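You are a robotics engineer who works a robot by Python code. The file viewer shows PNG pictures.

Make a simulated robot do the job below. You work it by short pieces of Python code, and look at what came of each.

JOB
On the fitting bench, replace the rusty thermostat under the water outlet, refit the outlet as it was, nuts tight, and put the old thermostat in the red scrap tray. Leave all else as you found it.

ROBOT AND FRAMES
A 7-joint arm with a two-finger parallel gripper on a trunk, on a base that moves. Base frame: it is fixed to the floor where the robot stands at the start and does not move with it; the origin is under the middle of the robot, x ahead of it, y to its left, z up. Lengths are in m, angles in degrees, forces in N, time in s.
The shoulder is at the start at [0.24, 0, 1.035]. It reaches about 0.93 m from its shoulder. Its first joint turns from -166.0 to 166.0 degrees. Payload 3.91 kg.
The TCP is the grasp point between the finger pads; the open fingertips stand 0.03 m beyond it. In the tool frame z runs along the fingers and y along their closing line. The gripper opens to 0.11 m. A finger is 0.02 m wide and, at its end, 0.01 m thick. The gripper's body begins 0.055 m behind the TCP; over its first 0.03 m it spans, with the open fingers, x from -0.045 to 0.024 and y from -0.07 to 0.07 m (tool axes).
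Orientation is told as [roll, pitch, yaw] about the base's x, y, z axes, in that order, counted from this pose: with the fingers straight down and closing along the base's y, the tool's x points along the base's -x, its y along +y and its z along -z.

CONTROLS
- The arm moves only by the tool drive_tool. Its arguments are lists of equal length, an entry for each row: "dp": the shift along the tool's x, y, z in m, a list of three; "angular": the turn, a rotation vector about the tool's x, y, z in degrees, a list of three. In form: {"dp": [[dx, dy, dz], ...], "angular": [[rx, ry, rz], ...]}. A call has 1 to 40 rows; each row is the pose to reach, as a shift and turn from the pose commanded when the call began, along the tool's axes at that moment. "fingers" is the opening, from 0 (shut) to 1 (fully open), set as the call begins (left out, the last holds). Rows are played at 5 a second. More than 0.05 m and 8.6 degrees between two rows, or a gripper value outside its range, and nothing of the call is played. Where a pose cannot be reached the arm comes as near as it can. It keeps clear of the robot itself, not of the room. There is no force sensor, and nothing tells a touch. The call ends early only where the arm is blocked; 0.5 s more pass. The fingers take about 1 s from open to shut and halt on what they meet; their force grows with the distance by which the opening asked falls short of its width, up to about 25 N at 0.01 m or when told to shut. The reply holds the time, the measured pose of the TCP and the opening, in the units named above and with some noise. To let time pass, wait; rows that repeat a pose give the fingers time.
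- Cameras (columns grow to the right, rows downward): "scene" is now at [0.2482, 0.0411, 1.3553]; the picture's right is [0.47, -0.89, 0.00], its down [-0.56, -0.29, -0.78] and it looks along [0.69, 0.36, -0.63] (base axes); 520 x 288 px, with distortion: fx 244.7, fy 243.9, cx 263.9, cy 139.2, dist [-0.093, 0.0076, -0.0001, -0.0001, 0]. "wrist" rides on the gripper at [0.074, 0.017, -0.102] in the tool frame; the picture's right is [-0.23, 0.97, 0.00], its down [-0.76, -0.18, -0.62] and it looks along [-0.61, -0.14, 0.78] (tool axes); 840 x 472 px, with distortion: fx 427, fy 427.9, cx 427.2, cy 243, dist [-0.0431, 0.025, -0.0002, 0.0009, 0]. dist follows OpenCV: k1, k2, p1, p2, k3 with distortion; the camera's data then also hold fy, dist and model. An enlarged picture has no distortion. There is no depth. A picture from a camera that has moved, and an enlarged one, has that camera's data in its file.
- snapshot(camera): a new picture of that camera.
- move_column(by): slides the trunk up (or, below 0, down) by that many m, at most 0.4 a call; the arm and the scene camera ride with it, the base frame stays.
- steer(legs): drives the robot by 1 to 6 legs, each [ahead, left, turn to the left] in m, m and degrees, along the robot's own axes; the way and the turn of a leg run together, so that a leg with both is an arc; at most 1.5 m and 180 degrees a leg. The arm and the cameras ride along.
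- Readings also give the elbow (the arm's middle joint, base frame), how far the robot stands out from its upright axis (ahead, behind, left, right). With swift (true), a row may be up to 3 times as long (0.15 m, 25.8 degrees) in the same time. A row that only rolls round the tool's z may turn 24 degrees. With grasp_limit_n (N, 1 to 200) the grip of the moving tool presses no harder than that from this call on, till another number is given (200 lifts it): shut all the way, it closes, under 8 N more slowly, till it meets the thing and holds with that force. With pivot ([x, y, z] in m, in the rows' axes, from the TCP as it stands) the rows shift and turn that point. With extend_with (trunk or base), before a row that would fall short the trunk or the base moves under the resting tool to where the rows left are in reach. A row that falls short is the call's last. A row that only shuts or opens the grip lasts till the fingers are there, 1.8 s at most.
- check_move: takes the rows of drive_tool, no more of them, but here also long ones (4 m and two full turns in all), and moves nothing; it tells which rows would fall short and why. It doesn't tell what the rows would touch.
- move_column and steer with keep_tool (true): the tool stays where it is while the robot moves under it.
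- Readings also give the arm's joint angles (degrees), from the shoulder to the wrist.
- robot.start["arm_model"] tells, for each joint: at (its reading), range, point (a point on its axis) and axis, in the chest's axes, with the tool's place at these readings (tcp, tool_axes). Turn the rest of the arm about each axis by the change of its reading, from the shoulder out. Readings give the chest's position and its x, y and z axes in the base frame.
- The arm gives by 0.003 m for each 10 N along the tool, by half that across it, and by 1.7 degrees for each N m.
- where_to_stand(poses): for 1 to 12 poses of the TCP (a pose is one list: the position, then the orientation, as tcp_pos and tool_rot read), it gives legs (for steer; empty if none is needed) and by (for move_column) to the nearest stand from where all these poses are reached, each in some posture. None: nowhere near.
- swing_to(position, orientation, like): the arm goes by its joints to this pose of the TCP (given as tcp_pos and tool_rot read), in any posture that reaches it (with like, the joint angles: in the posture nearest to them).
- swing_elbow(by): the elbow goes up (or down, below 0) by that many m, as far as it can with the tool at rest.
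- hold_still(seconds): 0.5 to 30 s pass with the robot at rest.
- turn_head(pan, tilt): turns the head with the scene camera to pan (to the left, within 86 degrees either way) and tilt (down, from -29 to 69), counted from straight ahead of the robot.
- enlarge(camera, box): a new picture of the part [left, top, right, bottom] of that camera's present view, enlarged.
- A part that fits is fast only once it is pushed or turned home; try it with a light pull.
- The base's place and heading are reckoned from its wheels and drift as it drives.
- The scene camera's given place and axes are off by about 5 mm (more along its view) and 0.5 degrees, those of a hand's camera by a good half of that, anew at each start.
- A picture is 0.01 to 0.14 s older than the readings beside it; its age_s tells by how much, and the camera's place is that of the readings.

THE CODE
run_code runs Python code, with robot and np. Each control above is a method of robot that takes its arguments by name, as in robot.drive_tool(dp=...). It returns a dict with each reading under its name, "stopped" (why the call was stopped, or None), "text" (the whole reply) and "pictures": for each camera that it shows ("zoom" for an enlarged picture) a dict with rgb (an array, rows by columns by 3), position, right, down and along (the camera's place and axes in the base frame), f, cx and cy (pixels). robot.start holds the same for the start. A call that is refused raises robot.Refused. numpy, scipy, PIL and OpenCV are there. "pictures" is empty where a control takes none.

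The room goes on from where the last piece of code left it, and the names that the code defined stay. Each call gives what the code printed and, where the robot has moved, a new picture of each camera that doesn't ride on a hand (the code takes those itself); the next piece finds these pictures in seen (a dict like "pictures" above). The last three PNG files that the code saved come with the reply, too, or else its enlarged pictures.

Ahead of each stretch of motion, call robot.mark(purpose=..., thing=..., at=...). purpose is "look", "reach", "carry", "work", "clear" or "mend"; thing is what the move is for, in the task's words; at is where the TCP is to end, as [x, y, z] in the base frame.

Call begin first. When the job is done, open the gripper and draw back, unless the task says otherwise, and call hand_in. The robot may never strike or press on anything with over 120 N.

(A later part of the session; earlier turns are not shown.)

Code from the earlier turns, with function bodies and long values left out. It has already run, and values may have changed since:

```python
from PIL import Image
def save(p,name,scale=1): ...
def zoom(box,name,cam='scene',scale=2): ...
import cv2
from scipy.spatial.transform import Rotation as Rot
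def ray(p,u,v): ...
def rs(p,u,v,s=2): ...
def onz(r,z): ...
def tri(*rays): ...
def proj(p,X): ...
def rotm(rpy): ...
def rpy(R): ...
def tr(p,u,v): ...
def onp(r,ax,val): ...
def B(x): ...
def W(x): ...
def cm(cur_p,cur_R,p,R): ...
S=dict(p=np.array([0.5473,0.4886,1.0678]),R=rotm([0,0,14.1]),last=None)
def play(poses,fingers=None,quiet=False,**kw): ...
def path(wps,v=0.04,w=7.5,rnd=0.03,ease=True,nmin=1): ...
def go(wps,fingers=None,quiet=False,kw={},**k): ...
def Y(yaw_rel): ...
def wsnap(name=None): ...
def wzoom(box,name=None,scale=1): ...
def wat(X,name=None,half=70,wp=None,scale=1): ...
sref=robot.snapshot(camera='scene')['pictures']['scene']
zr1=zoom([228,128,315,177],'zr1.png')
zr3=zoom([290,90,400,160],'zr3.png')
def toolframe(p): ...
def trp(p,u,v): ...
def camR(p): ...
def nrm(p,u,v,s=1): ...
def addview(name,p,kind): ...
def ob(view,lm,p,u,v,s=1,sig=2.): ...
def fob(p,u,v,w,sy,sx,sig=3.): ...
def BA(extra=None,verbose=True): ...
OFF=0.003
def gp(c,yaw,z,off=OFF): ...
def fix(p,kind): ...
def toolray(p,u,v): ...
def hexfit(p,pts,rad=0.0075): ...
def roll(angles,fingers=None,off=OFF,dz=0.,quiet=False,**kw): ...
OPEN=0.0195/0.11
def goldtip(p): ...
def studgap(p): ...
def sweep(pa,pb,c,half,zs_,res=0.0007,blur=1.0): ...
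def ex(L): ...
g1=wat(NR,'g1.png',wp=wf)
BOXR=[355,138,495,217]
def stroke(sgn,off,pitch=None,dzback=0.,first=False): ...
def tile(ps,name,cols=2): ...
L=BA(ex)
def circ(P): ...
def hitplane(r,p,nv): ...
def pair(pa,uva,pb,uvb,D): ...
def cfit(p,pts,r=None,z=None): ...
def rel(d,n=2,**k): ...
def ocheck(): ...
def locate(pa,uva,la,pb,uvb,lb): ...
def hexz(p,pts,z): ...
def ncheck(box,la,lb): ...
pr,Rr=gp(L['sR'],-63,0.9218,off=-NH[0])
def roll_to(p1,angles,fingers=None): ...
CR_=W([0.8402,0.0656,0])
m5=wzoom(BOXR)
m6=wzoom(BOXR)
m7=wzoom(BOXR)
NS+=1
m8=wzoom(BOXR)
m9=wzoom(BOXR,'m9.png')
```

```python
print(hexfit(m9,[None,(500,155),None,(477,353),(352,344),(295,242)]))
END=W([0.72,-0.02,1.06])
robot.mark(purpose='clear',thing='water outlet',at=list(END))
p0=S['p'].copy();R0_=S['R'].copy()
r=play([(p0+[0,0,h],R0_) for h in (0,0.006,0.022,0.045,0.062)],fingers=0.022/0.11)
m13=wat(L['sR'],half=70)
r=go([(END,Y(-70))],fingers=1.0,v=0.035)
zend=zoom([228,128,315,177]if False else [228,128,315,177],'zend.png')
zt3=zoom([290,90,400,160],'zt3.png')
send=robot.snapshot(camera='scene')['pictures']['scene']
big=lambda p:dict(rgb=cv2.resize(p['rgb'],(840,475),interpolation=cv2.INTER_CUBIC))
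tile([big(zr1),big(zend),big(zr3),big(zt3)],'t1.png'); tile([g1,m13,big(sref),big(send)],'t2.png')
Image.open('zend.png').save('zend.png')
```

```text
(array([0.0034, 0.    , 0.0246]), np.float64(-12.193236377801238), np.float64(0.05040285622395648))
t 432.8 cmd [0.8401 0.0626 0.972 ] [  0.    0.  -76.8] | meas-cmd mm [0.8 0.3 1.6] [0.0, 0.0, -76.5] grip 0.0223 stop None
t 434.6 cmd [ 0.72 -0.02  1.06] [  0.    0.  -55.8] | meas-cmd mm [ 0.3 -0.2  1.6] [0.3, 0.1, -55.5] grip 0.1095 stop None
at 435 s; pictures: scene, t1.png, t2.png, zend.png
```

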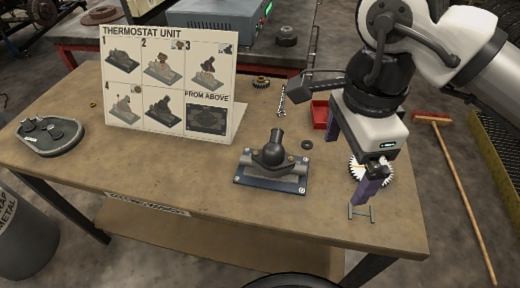

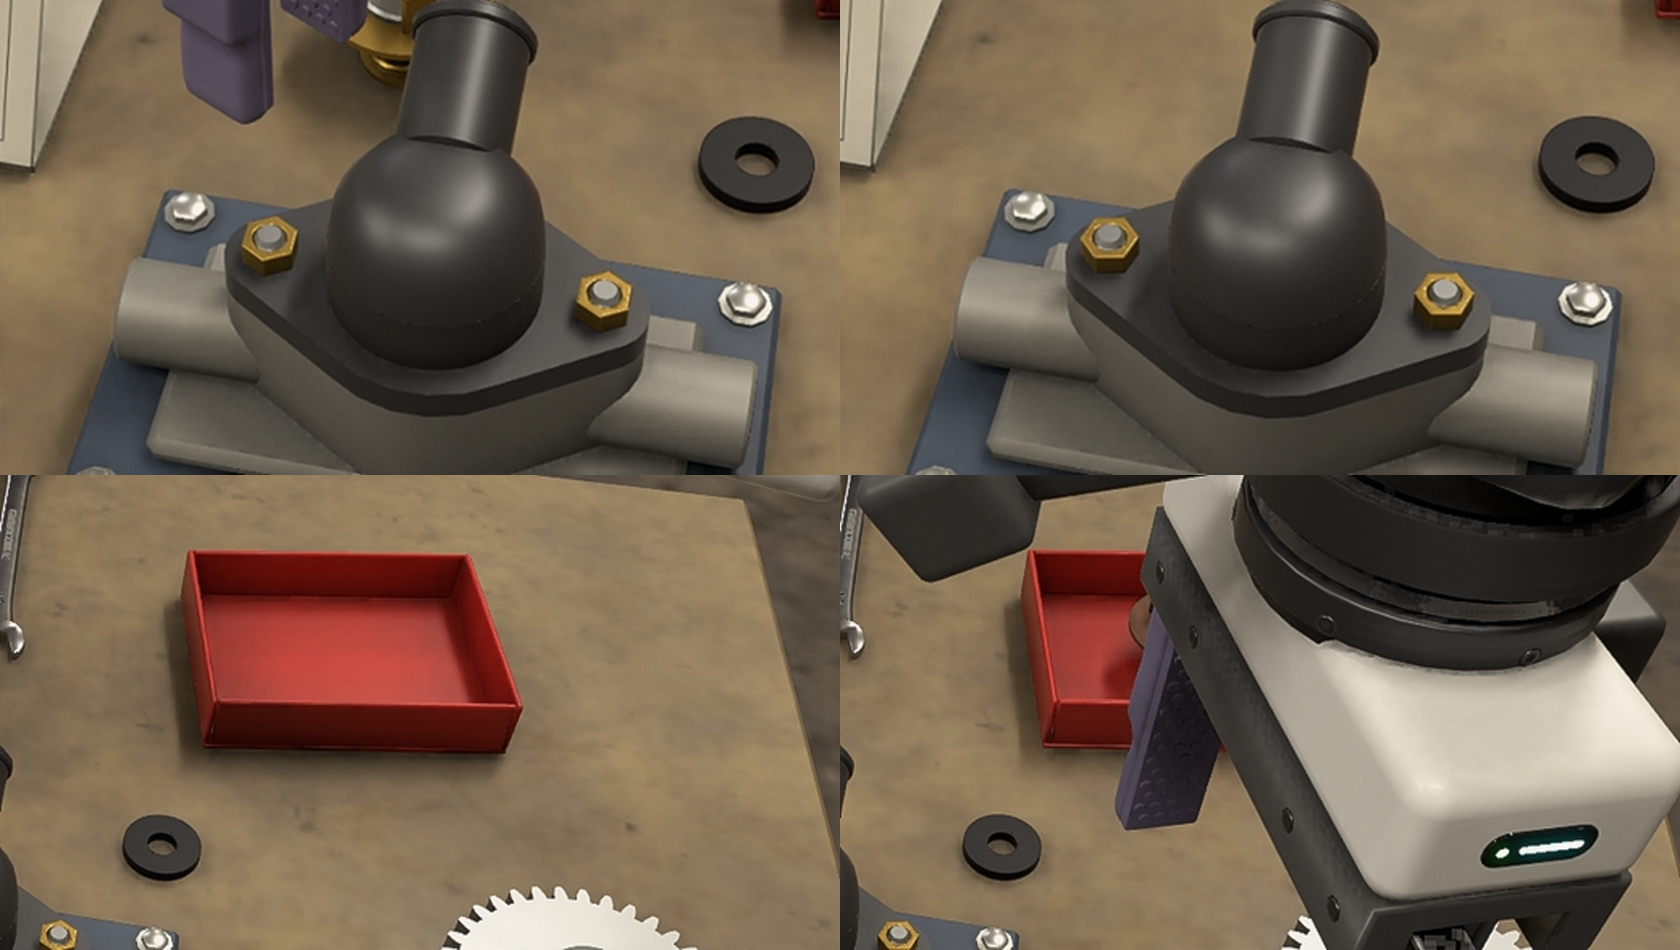

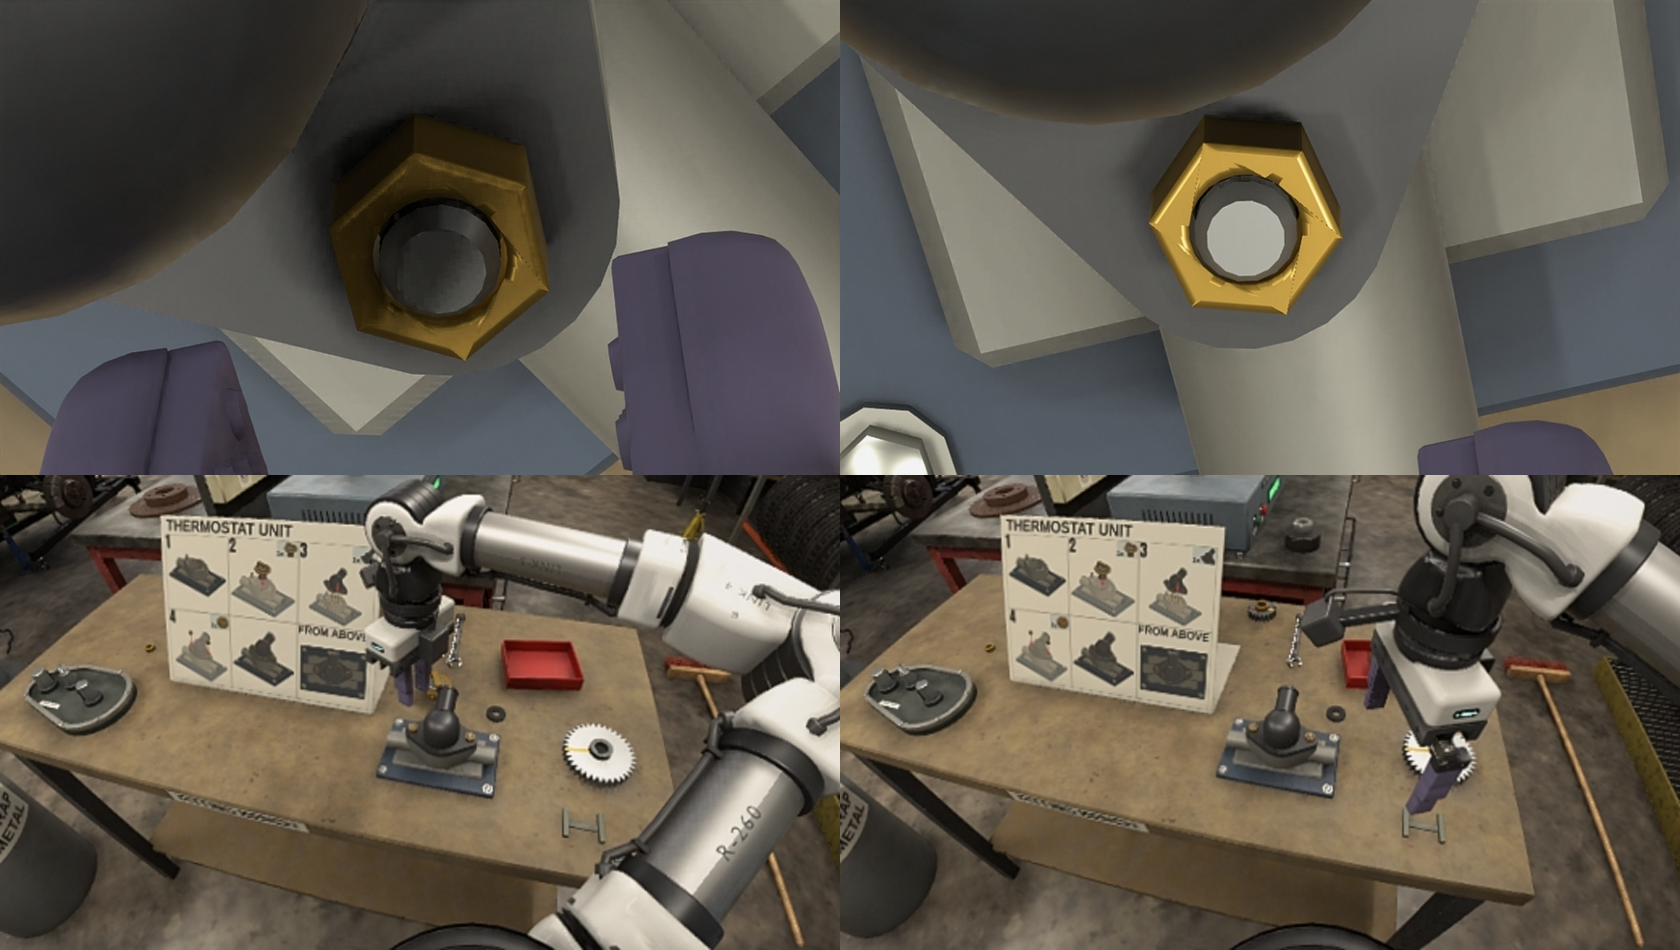

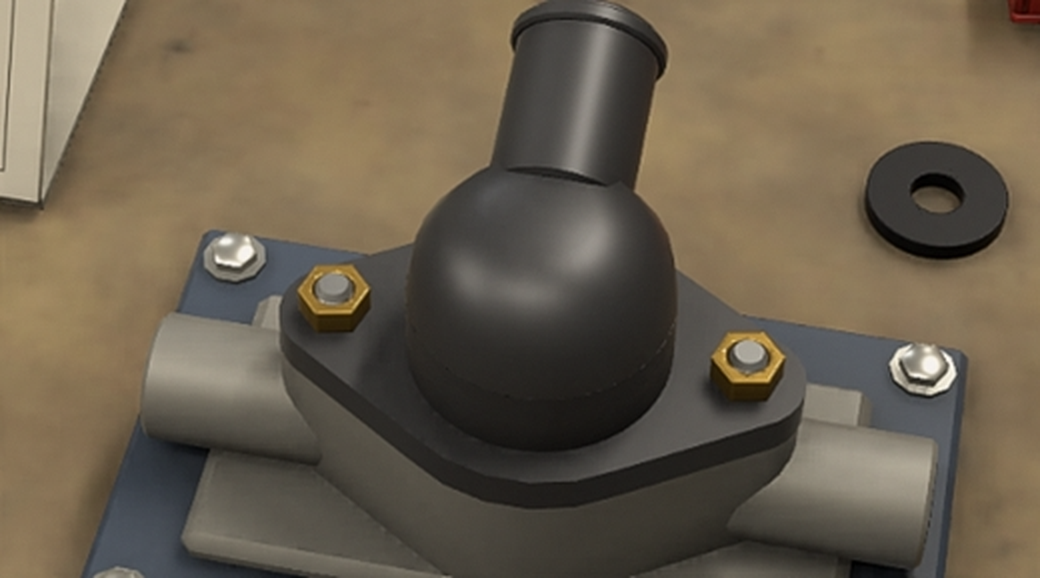

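Request:
hand_in()

```text
Handed in.
```

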